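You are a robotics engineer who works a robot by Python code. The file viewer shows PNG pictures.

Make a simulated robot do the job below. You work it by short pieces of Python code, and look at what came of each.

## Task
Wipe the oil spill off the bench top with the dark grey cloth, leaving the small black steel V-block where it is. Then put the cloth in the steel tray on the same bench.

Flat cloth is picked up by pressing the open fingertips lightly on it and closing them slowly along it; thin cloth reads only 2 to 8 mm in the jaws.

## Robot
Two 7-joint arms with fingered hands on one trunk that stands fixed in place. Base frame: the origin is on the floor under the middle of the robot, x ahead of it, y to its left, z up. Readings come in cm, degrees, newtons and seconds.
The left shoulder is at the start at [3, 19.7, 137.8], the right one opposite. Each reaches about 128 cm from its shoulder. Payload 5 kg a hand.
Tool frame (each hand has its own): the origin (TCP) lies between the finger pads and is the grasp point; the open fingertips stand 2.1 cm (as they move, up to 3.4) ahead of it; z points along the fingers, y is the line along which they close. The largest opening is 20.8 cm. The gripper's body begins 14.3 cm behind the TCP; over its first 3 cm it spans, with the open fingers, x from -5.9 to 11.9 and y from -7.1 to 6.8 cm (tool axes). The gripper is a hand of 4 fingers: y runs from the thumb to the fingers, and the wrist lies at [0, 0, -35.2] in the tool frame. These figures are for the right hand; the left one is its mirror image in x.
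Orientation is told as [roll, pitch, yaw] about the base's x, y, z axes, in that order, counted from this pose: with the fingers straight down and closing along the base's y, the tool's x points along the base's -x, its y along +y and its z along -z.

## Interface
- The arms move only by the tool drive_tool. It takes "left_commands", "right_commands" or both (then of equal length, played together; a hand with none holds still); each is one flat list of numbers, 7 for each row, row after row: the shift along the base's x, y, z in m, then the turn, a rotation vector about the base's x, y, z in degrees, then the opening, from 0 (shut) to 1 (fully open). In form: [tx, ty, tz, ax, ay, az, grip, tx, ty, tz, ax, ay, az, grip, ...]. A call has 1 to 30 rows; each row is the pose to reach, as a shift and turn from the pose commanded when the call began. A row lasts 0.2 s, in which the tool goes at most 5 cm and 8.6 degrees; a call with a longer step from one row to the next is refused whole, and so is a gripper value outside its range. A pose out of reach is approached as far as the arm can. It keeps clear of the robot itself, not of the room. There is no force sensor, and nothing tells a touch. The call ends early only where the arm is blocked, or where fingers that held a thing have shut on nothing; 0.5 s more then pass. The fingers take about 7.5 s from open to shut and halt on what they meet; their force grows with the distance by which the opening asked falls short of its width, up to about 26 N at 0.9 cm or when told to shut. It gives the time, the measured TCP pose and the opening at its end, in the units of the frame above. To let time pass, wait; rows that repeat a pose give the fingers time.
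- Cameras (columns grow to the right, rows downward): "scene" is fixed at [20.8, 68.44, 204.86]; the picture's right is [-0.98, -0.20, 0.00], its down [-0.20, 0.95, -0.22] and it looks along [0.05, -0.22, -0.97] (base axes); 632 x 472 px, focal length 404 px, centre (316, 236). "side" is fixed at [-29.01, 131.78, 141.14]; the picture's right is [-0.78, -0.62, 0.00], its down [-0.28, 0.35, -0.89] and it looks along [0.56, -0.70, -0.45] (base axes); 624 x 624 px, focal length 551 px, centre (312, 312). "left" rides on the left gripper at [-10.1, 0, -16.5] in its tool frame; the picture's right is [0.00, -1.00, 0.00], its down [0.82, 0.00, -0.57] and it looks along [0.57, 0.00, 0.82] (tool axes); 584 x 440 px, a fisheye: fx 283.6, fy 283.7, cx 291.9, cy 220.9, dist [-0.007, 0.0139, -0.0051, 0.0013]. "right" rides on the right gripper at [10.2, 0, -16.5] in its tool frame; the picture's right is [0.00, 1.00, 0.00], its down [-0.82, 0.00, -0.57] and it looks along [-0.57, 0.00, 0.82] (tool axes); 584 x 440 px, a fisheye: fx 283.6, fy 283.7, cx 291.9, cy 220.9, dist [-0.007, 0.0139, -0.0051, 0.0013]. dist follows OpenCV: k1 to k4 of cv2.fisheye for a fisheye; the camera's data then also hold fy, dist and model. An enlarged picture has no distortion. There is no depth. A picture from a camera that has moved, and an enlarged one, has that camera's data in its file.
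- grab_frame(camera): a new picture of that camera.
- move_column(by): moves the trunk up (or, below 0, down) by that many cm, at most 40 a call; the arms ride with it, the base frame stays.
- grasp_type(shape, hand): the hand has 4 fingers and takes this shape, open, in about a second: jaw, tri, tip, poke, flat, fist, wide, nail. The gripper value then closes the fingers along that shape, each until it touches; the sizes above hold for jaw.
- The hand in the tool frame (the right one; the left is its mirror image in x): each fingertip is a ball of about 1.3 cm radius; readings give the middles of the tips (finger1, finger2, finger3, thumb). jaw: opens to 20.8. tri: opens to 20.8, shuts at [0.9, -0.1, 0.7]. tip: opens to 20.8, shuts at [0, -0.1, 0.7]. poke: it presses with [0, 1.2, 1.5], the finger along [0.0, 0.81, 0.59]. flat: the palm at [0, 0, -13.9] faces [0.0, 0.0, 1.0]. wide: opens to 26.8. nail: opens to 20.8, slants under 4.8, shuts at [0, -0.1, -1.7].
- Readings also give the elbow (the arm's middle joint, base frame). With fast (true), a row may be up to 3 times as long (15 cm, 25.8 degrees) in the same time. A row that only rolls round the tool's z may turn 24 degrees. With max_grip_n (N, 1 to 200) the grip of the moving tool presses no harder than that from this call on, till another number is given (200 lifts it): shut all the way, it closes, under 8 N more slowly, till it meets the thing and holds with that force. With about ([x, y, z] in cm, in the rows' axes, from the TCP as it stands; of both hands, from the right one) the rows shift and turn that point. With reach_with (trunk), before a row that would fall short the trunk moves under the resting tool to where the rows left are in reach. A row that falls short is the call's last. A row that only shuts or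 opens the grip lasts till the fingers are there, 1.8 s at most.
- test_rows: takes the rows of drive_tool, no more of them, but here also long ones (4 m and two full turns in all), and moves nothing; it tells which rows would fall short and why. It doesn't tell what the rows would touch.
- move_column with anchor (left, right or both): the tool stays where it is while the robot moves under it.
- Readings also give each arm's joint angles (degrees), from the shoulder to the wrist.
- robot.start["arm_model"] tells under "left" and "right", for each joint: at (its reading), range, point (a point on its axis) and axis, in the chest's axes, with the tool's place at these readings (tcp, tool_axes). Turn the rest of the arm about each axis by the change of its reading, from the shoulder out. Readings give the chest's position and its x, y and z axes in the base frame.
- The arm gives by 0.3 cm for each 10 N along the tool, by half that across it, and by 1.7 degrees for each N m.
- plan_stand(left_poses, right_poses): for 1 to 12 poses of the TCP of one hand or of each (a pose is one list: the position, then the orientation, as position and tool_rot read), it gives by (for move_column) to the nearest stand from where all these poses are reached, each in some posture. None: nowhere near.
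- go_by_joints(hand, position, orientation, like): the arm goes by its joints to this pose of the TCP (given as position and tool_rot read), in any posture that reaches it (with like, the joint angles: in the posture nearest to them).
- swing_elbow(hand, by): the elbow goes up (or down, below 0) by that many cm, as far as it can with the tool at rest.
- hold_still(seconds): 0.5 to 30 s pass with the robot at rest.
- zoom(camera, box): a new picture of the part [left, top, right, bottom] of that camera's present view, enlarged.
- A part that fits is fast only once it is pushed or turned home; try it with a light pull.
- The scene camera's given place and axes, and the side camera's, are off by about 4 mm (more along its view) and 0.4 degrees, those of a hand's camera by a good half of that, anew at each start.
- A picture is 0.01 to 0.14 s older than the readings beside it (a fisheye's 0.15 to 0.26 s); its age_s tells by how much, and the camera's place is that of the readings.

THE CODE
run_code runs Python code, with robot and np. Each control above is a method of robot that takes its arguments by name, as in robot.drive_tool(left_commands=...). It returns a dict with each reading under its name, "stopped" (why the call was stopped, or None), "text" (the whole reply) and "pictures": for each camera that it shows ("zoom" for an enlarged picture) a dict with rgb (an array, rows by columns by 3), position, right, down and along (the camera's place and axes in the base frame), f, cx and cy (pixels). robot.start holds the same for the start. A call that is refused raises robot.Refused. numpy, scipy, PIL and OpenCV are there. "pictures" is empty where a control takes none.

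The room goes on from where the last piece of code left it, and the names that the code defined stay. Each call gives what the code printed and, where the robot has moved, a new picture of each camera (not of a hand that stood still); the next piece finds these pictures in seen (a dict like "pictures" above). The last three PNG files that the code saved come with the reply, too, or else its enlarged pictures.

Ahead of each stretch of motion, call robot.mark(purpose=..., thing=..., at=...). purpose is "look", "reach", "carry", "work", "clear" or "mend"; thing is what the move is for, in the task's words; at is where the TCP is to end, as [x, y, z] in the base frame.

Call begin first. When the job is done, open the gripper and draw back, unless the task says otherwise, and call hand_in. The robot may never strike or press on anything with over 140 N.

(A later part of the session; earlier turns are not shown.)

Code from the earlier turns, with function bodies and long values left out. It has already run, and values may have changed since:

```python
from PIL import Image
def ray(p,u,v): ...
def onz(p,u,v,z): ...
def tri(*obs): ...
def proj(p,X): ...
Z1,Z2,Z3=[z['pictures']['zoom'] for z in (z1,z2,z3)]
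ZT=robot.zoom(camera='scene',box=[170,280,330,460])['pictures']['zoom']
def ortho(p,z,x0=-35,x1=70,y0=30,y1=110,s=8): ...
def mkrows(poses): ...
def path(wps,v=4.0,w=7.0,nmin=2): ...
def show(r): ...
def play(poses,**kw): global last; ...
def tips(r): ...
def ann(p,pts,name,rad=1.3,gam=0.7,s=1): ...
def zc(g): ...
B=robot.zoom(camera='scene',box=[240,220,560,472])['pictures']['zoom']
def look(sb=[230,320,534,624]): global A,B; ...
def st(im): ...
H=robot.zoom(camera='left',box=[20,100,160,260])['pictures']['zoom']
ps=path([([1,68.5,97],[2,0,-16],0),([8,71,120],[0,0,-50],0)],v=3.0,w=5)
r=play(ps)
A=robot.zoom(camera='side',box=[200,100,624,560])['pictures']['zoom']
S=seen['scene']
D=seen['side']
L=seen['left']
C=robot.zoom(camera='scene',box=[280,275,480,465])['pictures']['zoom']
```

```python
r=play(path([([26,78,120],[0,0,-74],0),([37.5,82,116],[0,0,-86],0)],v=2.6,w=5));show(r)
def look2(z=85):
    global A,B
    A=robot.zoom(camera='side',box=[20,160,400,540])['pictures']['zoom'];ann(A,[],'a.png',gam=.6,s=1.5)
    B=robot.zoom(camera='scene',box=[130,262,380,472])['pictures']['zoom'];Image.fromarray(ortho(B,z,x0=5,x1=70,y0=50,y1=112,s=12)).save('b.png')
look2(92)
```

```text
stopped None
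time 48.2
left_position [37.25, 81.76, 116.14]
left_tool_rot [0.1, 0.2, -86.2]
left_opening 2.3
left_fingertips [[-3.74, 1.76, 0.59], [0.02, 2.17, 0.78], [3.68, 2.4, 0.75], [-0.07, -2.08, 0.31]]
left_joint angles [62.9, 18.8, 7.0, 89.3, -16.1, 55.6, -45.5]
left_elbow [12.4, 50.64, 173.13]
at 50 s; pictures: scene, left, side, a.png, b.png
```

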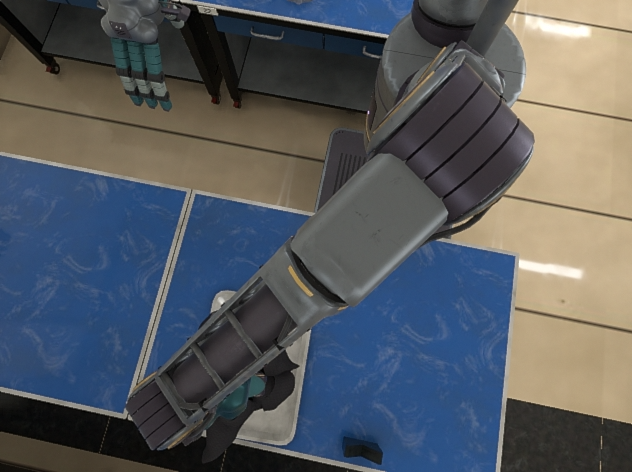

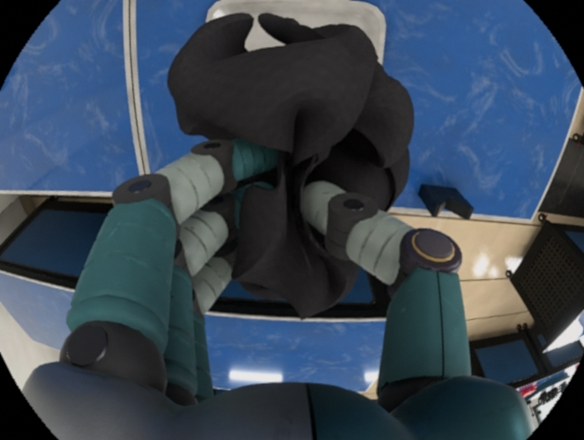

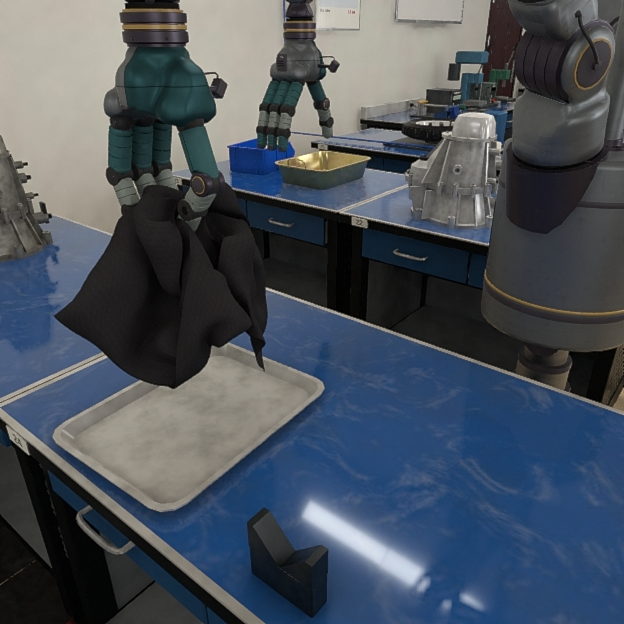

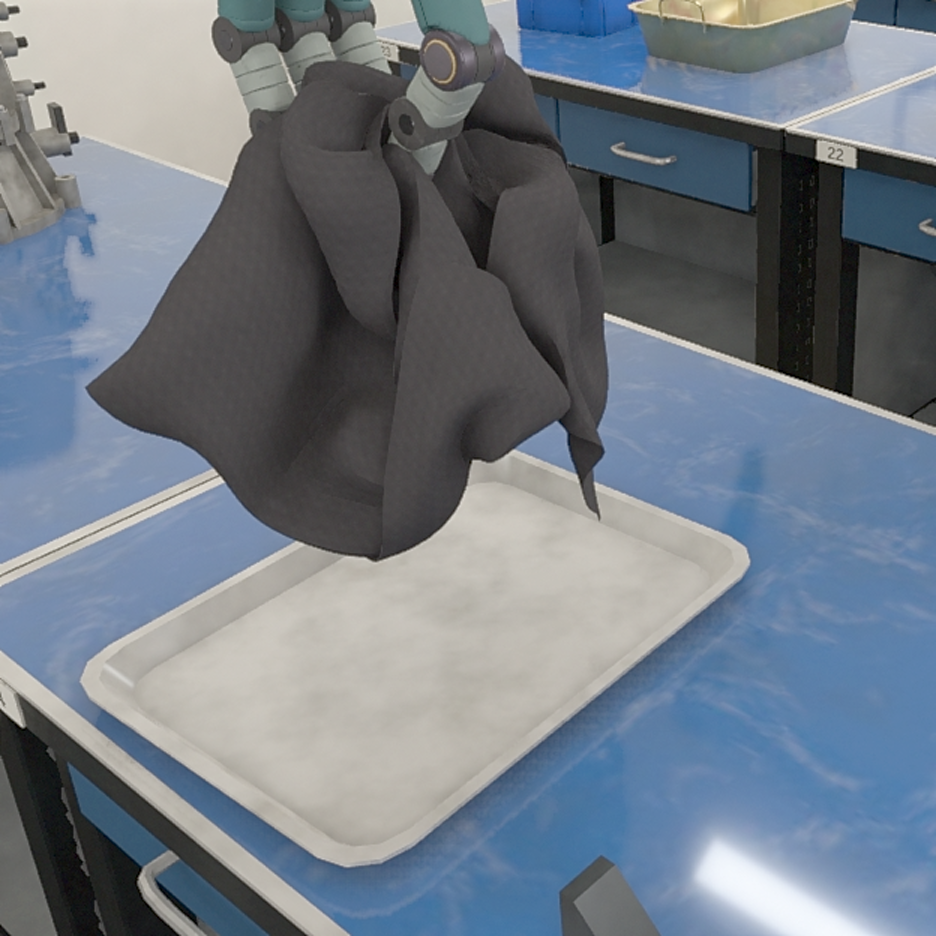

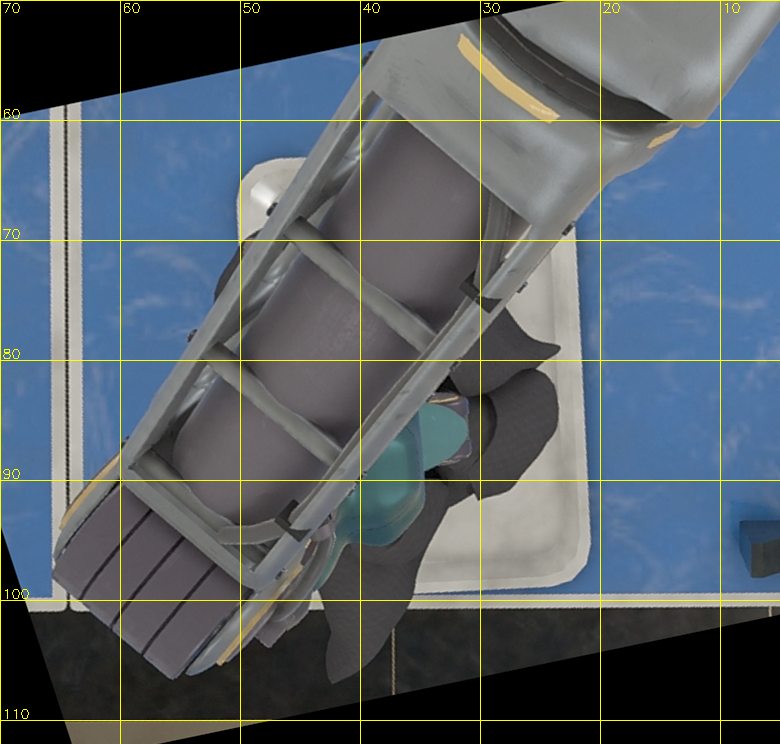

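```python
for X,uv in [([42.3,106.9,92],(86,388)),([23.3,79,92],(600,520)),([30.2,91.7,92],(378,560)),([23.5,83,92],(570,405))]:
    print(tri((B,*proj(B,X)),(A,uv[0]/1.5,uv[1]/1.5)))
L=seen['left']
for z in (92,100,108):
    print(z,[onz(L,u,v,z)[:2].round(0).tolist() for u,v in [(167,80),(200,25),(245,13),(262,14),(360,25),(412,105),(405,190)]])
print('tray',[onz(ZT,u,v,82).round(1) for u,v in [(462,250),(290,417),(186,205),(350,40)]])
```

```text
(array([ 39.45, 101.81, 106.94]), [0.01, 0.01])
(array([23.23, 78.85, 93.32]), [0.05, 0.05])
(array([29.99, 91.25, 93.98]), [0.06, 0.06])
(array([ 23.05,  81.42, 102.87]), [0.26, 0.26])
92 [[56.0, 76.0], [51.0, 68.0], [44.0, 67.0], [42.0, 67.0], [29.0, 67.0], [19.0, 78.0], [17.0, 92.0]]
100 [[52.0, 75.0], [48.0, 69.0], [43.0, 68.0], [41.0, 68.0], [31.0, 68.0], [23.0, 77.0], [21.0, 88.0]]
108 [[49.0, 75.0], [46.0, 70.0], [42.0, 69.0], [40.0, 69.0], [32.0, 69.0], [27.0, 75.0], [25.0, 84.0]]
tray [array([21. , 81.9, 82. ]), array([ 35.5, 102.2,  82. ]), array([52.1, 83.5, 82. ]), array([38.5, 62.1, 82. ])]
at 50 s; pictures: none, as the robot has not moved
```

```python
robot.mark(purpose='carry',thing='dark grey cloth',at=[36.5,80,86])
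r=play(path([([41,79.5,104],[0,0,-86],0),([36.5,79.8,95],[0,0,-86],0)],v=1.6,w=5));show(r)
def look2(z=83):
    global A,B
    A=robot.zoom(camera='side',box=[35,240,345,550])['pictures']['zoom'];ann(A,[],'a.png',gam=.6,s=1.5)
    B=robot.zoom(camera='scene',box=[130,262,380,472])['pictures']['zoom'];Image.fromarray(ortho(B,z,x0=5,x1=70,y0=50,y1=112,s=12)).save('b.png')
look2()
```

```text
stopped None
time 53.8
left_position [36.01, 79.63, 95.18]
left_tool_rot [-0.1, 0.1, -86.1]
left_opening 2.3
left_fingertips [[-3.74, 1.76, 0.59], [0.02, 2.17, 0.78], [3.68, 2.4, 0.75], [-0.07, -2.08, 0.31]]
left_joint angles [64.0, 32.9, 4.5, 95.5, -21.2, 35.6, -41.1]
left_elbow [16.4, 57.6, 164.48]
at 55 s; pictures: scene, left, side, a.png, b.png
```

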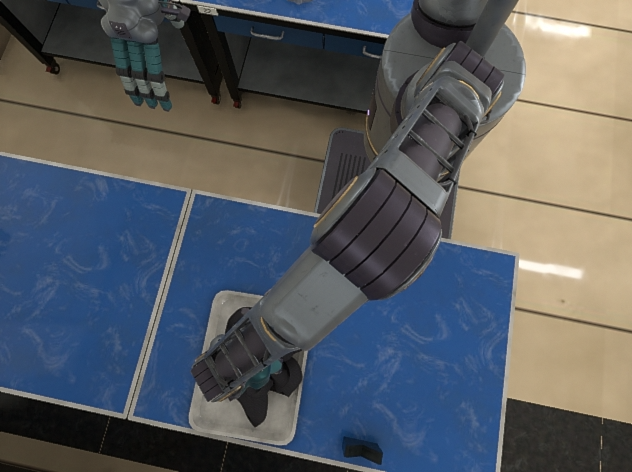

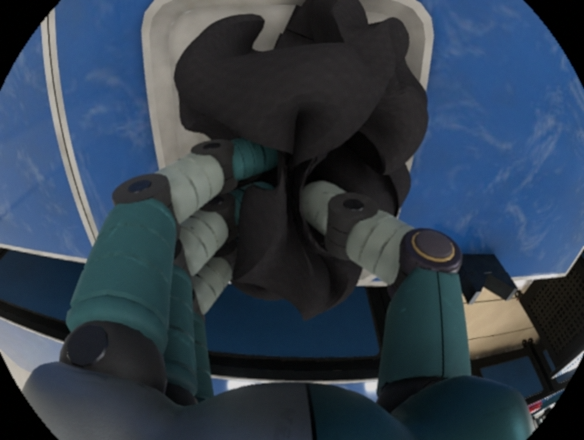

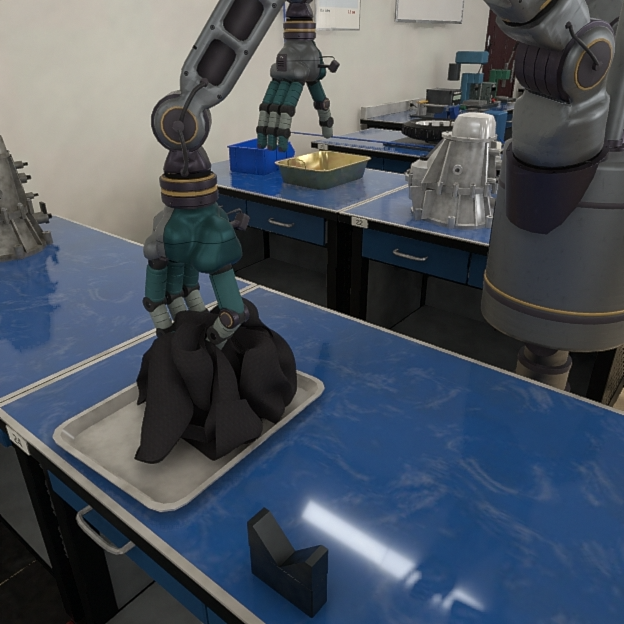

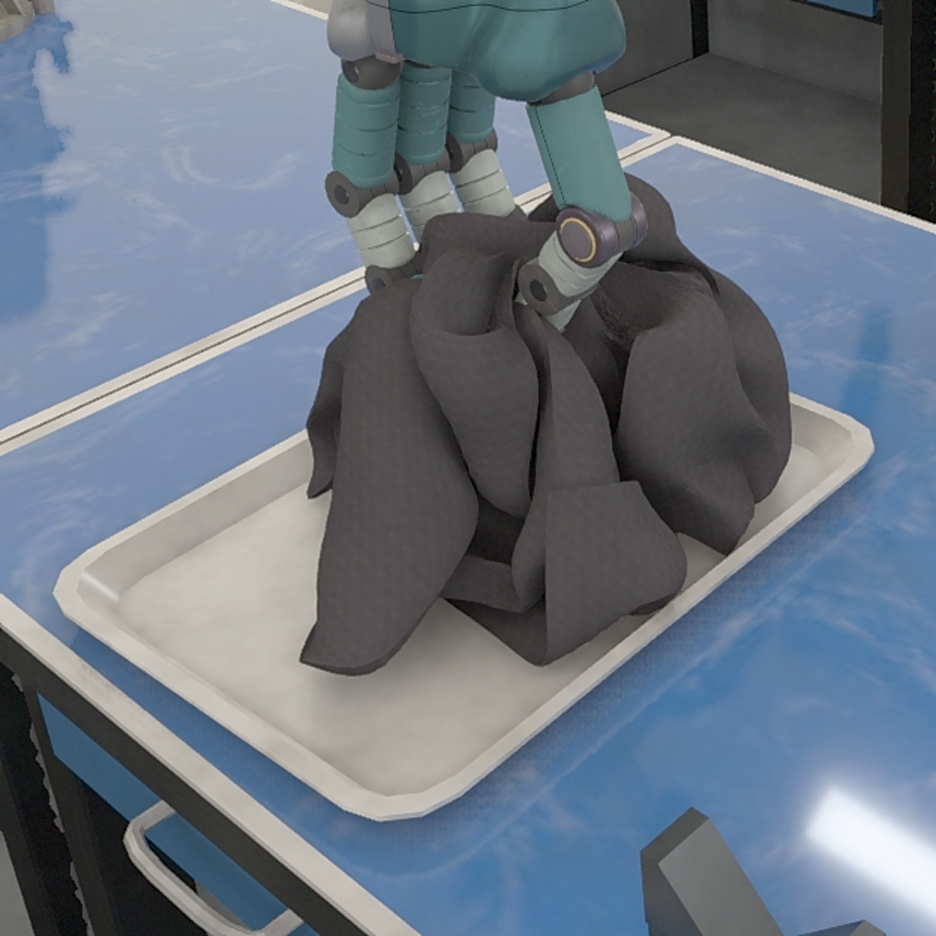

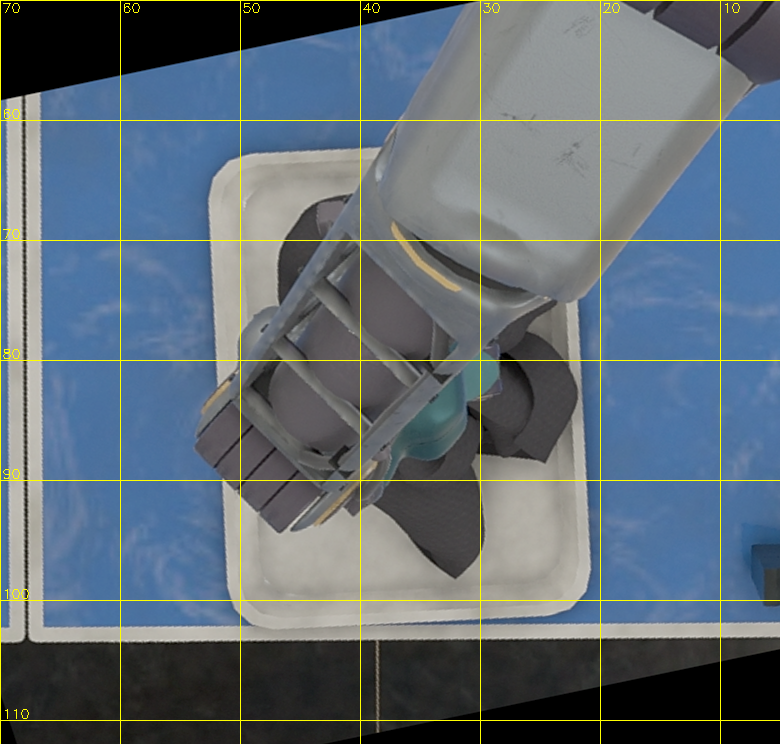

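```python
robot.mark(purpose='carry',thing='dark grey cloth',at=[39.3,81.8,86.5])
r=play(path([([38.8,81.2,91],[0,0,-86],0),([39.3,81.8,86.5],[0,0,-86],0)],v=1.3,w=5));show(r)
look2()
```

```text
stopped None
time 57.0
left_position [39.14, 81.59, 86.61]
left_tool_rot [-0.2, 0.1, -86.1]
left_opening 2.27
left_fingertips [[-3.74, 1.76, 0.59], [0.02, 2.17, 0.78], [3.68, 2.4, 0.75], [-0.07, -2.08, 0.31]]
left_joint angles [62.6, 43.3, 3.2, 86.7, -21.8, 34.0, -40.2]
left_elbow [19.89, 60.27, 156.94]
at 57 s; pictures: scene, left, side, a.png, b.png
```

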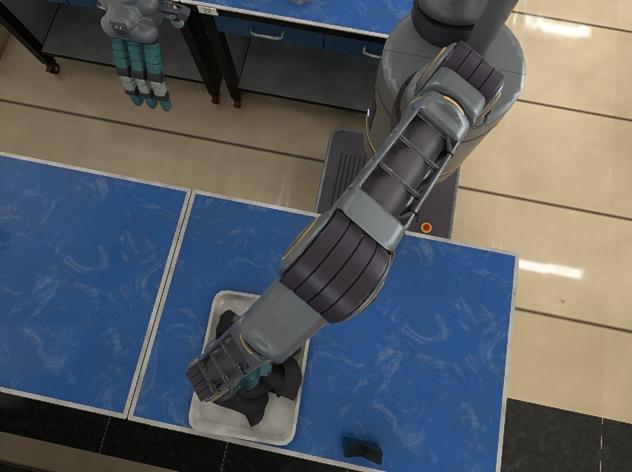

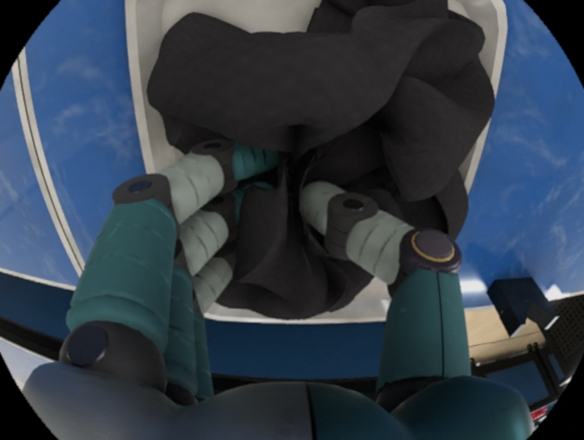

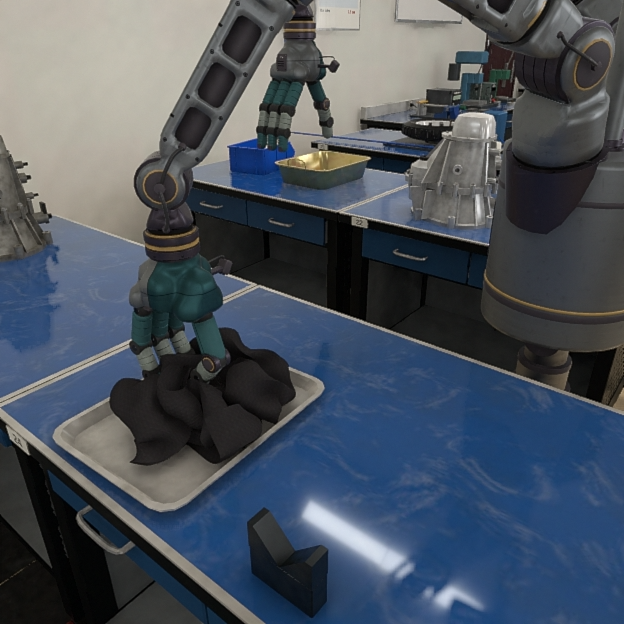

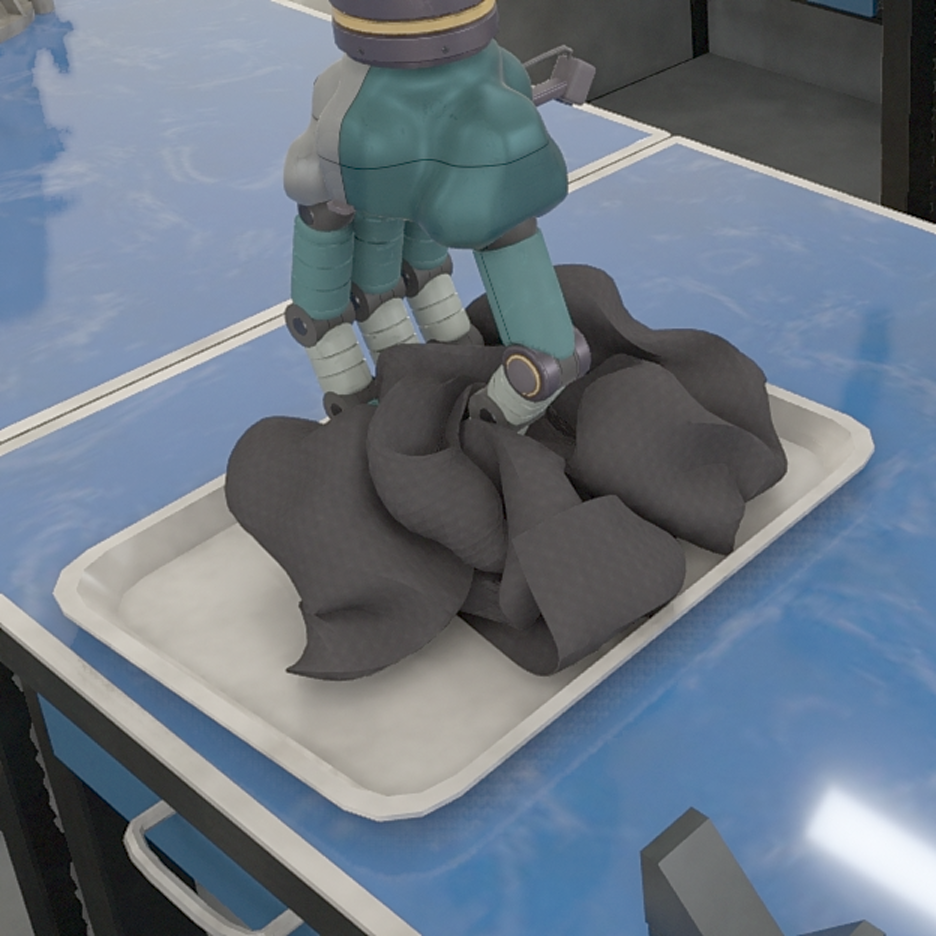

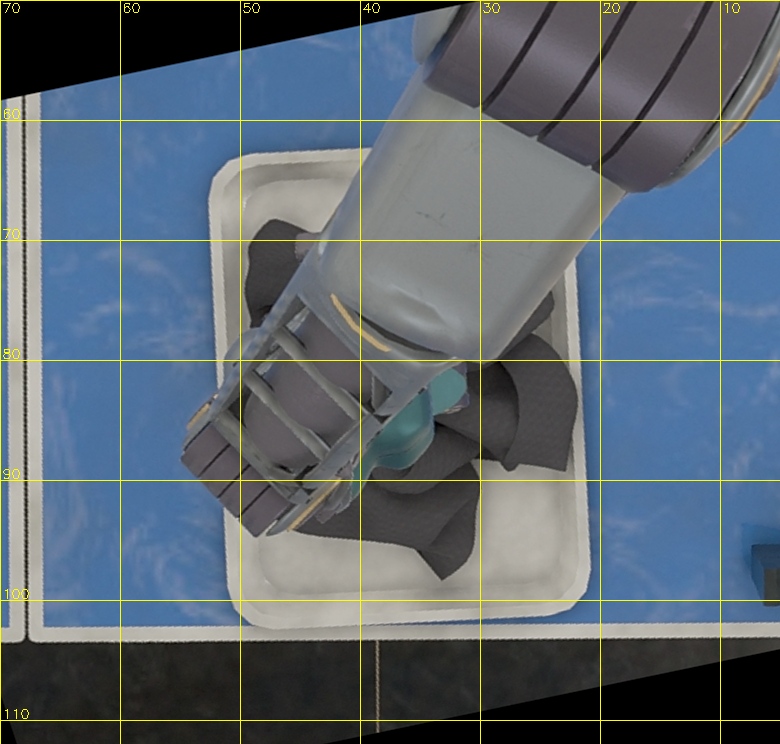

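```python
robot.mark(purpose='clear',thing='dark grey cloth',at=[40,80,106])
e=[0,0,-86]
ps=[([39.5,81.8,86.5],e,.2),([39.8,81.8,86.7],e,.3),([40,81.8,87.3],e,.38)]
zs=[88.2,89.3,90.5,91.8,93.2,94.7,96.3,98,99.8,101.6,103.3,104.7,105.6,106]
ps+=[([40,81.8-1.8*max(0,(z-96)/10),z],e,.38+.025*(i+1)) for i,z in enumerate(zs)]
r=play(ps);show(r)
look2()
```

```text
stopped None
time 61.0
left_position [39.69, 79.79, 106.16]
left_tool_rot [0.0, 0.2, -86.2]
left_opening 13.86
left_fingertips [[-3.71, 8.55, 0.92], [-0.01, 8.4, 0.87], [3.64, 8.44, 0.88], [-0.03, -8.62, 0.63]]
left_joint angles [60.1, 25.7, 4.9, 92.5, -18.4, 46.2, -41.1]
left_elbow [15.78, 53.36, 169.27]
at 61 s; pictures: scene, left, side, a.png, b.png
```

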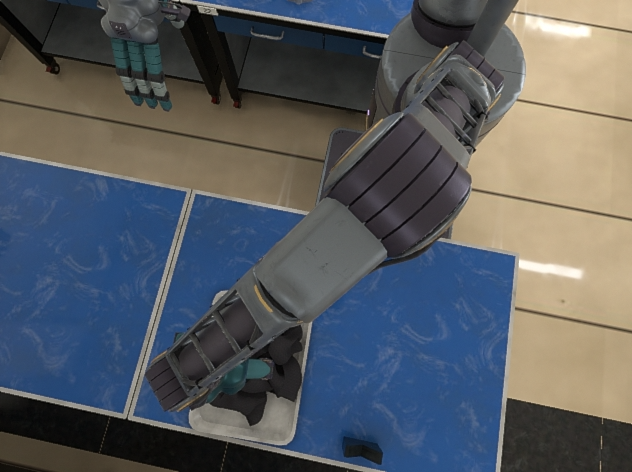

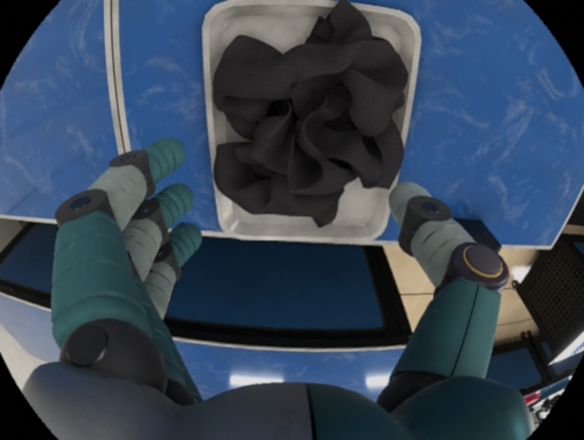

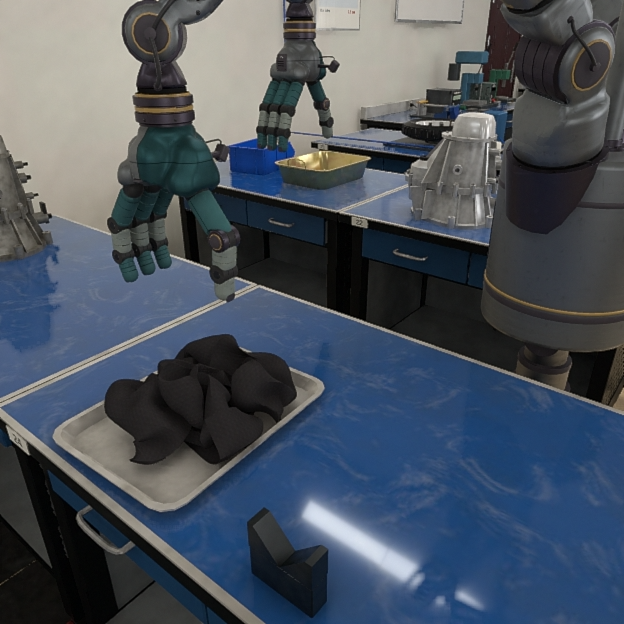

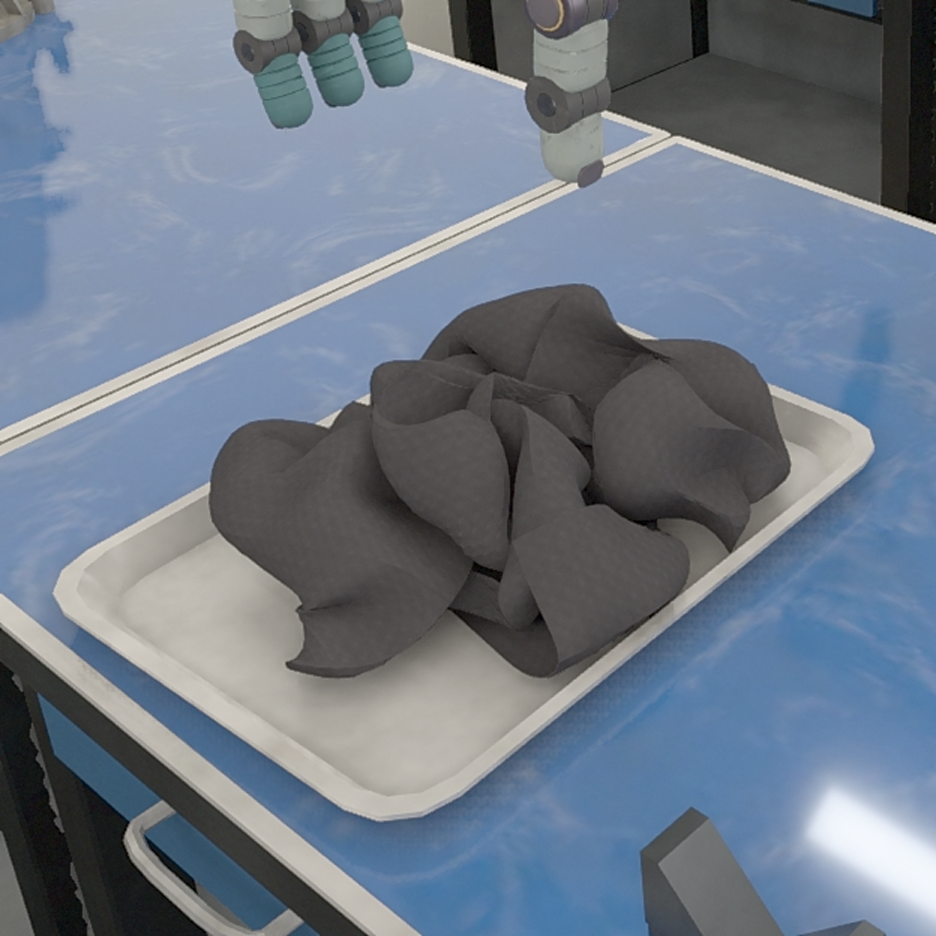

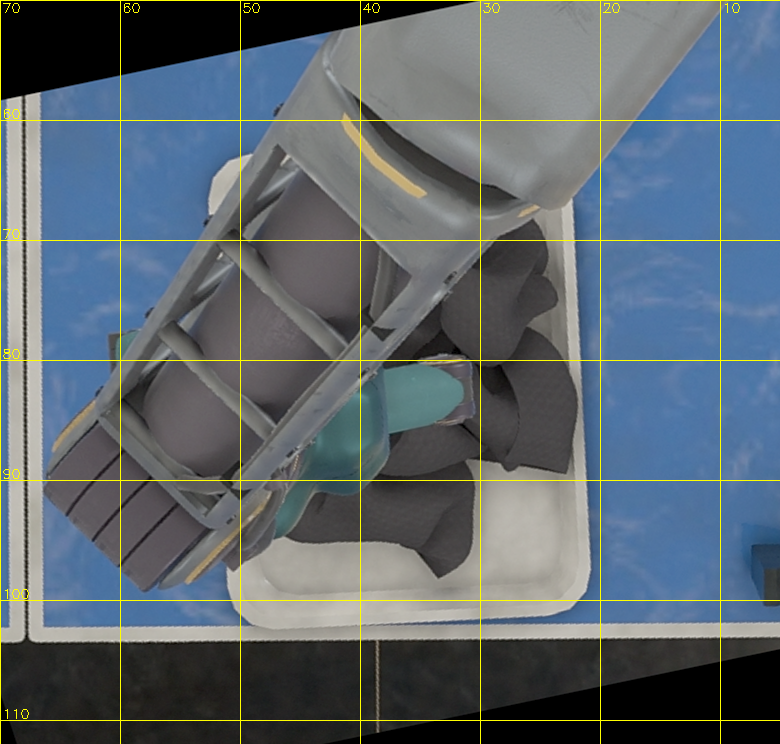

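```python
robot.mark(purpose='clear',thing='dark grey cloth',at=[46,56,111])
r=play(path([([46,56,111],e,1)],v=2.6));show(r)
look2()
C=robot.zoom(camera='scene',box=[300,340,440,472])['pictures']['zoom']
E=robot.zoom(camera='scene',box=[180,215,520,472])['pictures']['zoom']
Image.fromarray(np.vstack([np.hstack([Z1['rgb'],C['rgb']]),np.hstack([E['rgb'],st(E['rgb'])])])).save('c.png')
```

```text
stopped None
time 63.9
left_position [45.82, 56.06, 111.1]
left_tool_rot [-0.2, 0.4, -86.0]
left_opening 20.65
left_fingertips [[-3.71, 11.8, 0.82], [0.0, 11.71, 0.77], [3.72, 11.69, 0.87], [-0.01, -11.79, 0.6]]
left_joint angles [41.1, 13.6, 6.1, 116.0, -27.8, 41.6, -11.9]
left_elbow [15.16, 44.47, 177.29]
at 64 s; pictures: scene, left, side, a.png, b.png, c.png
```

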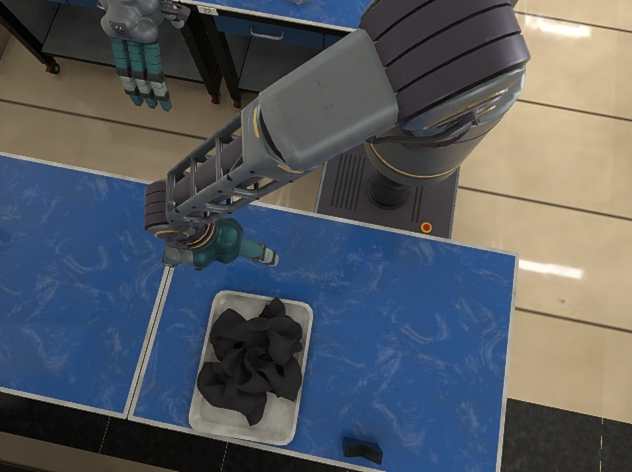

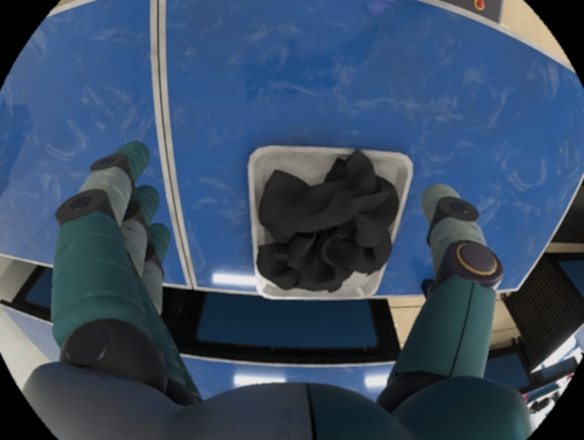

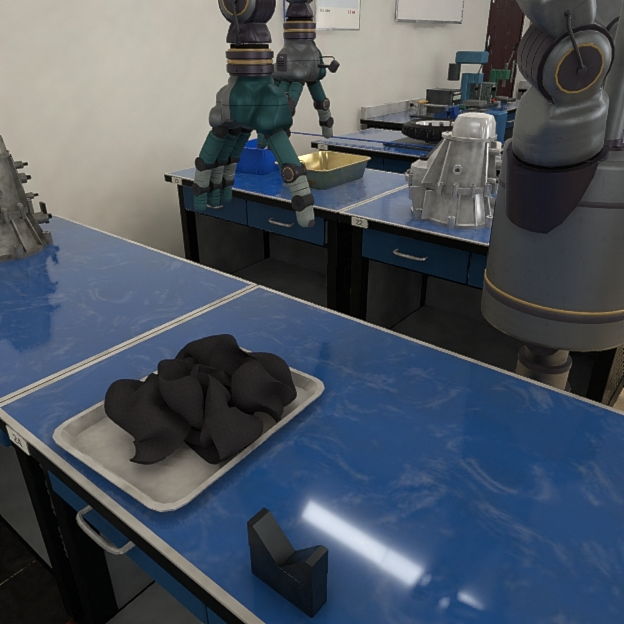

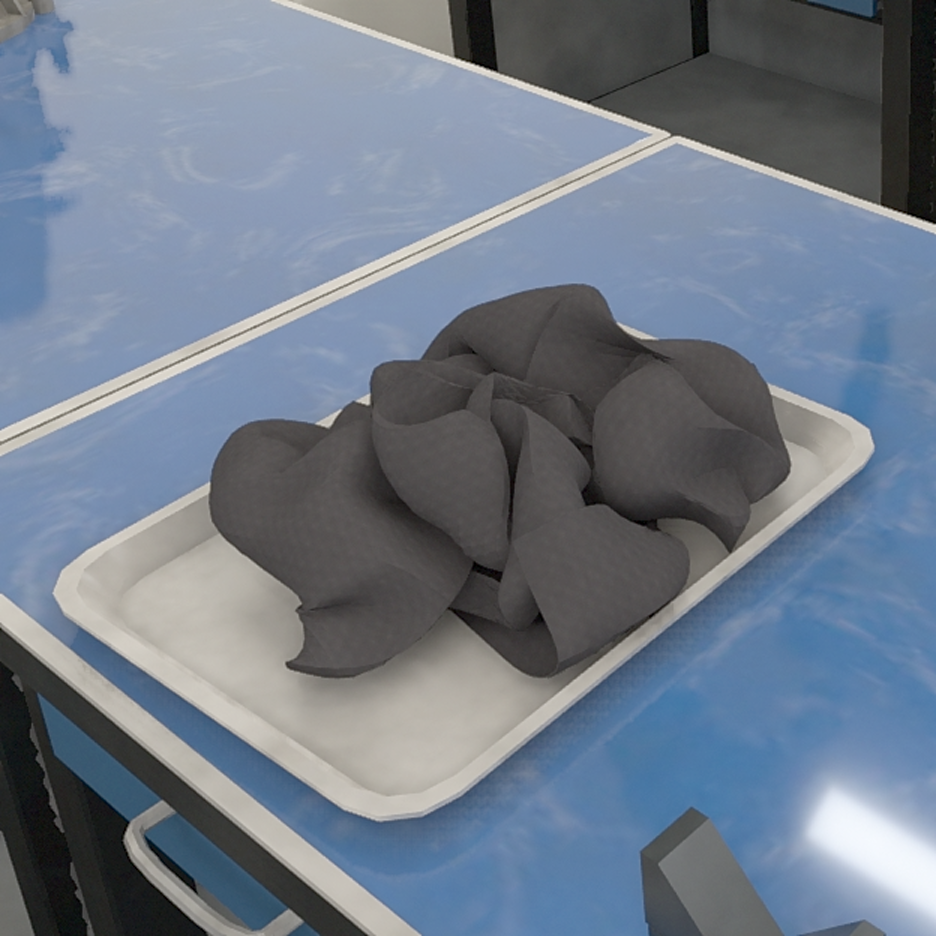

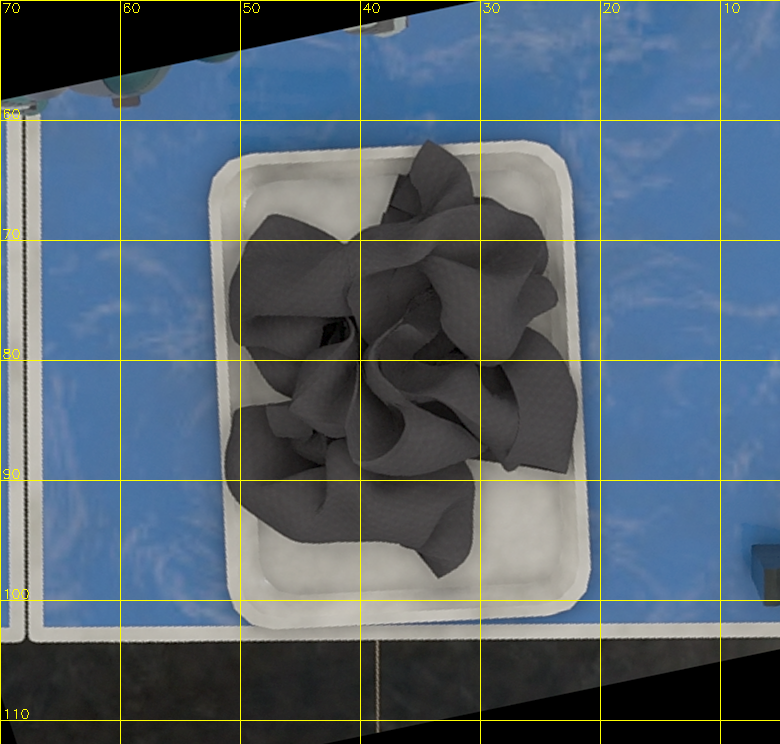

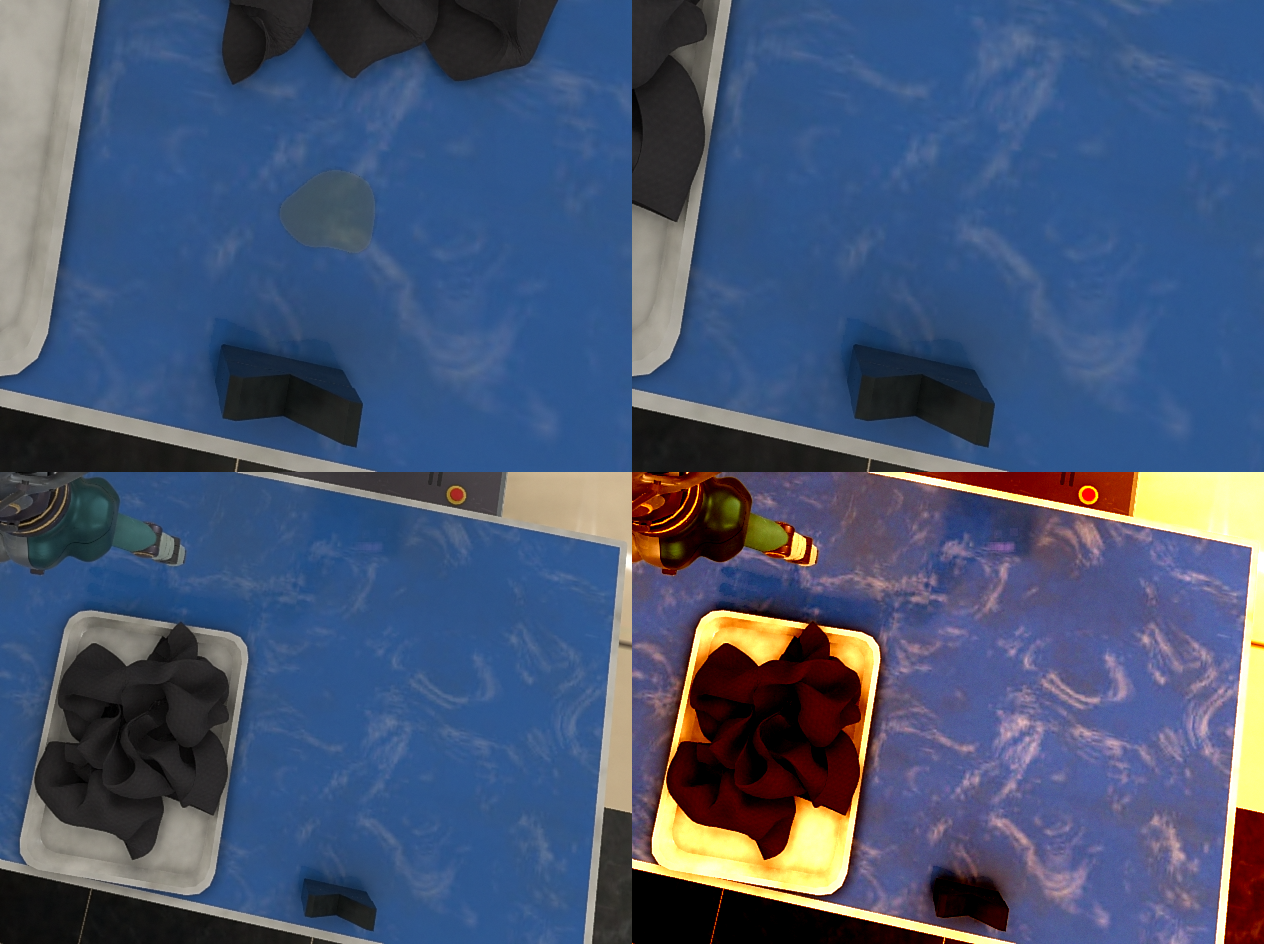

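Request:
hand_in()

```text
Handed in.
```

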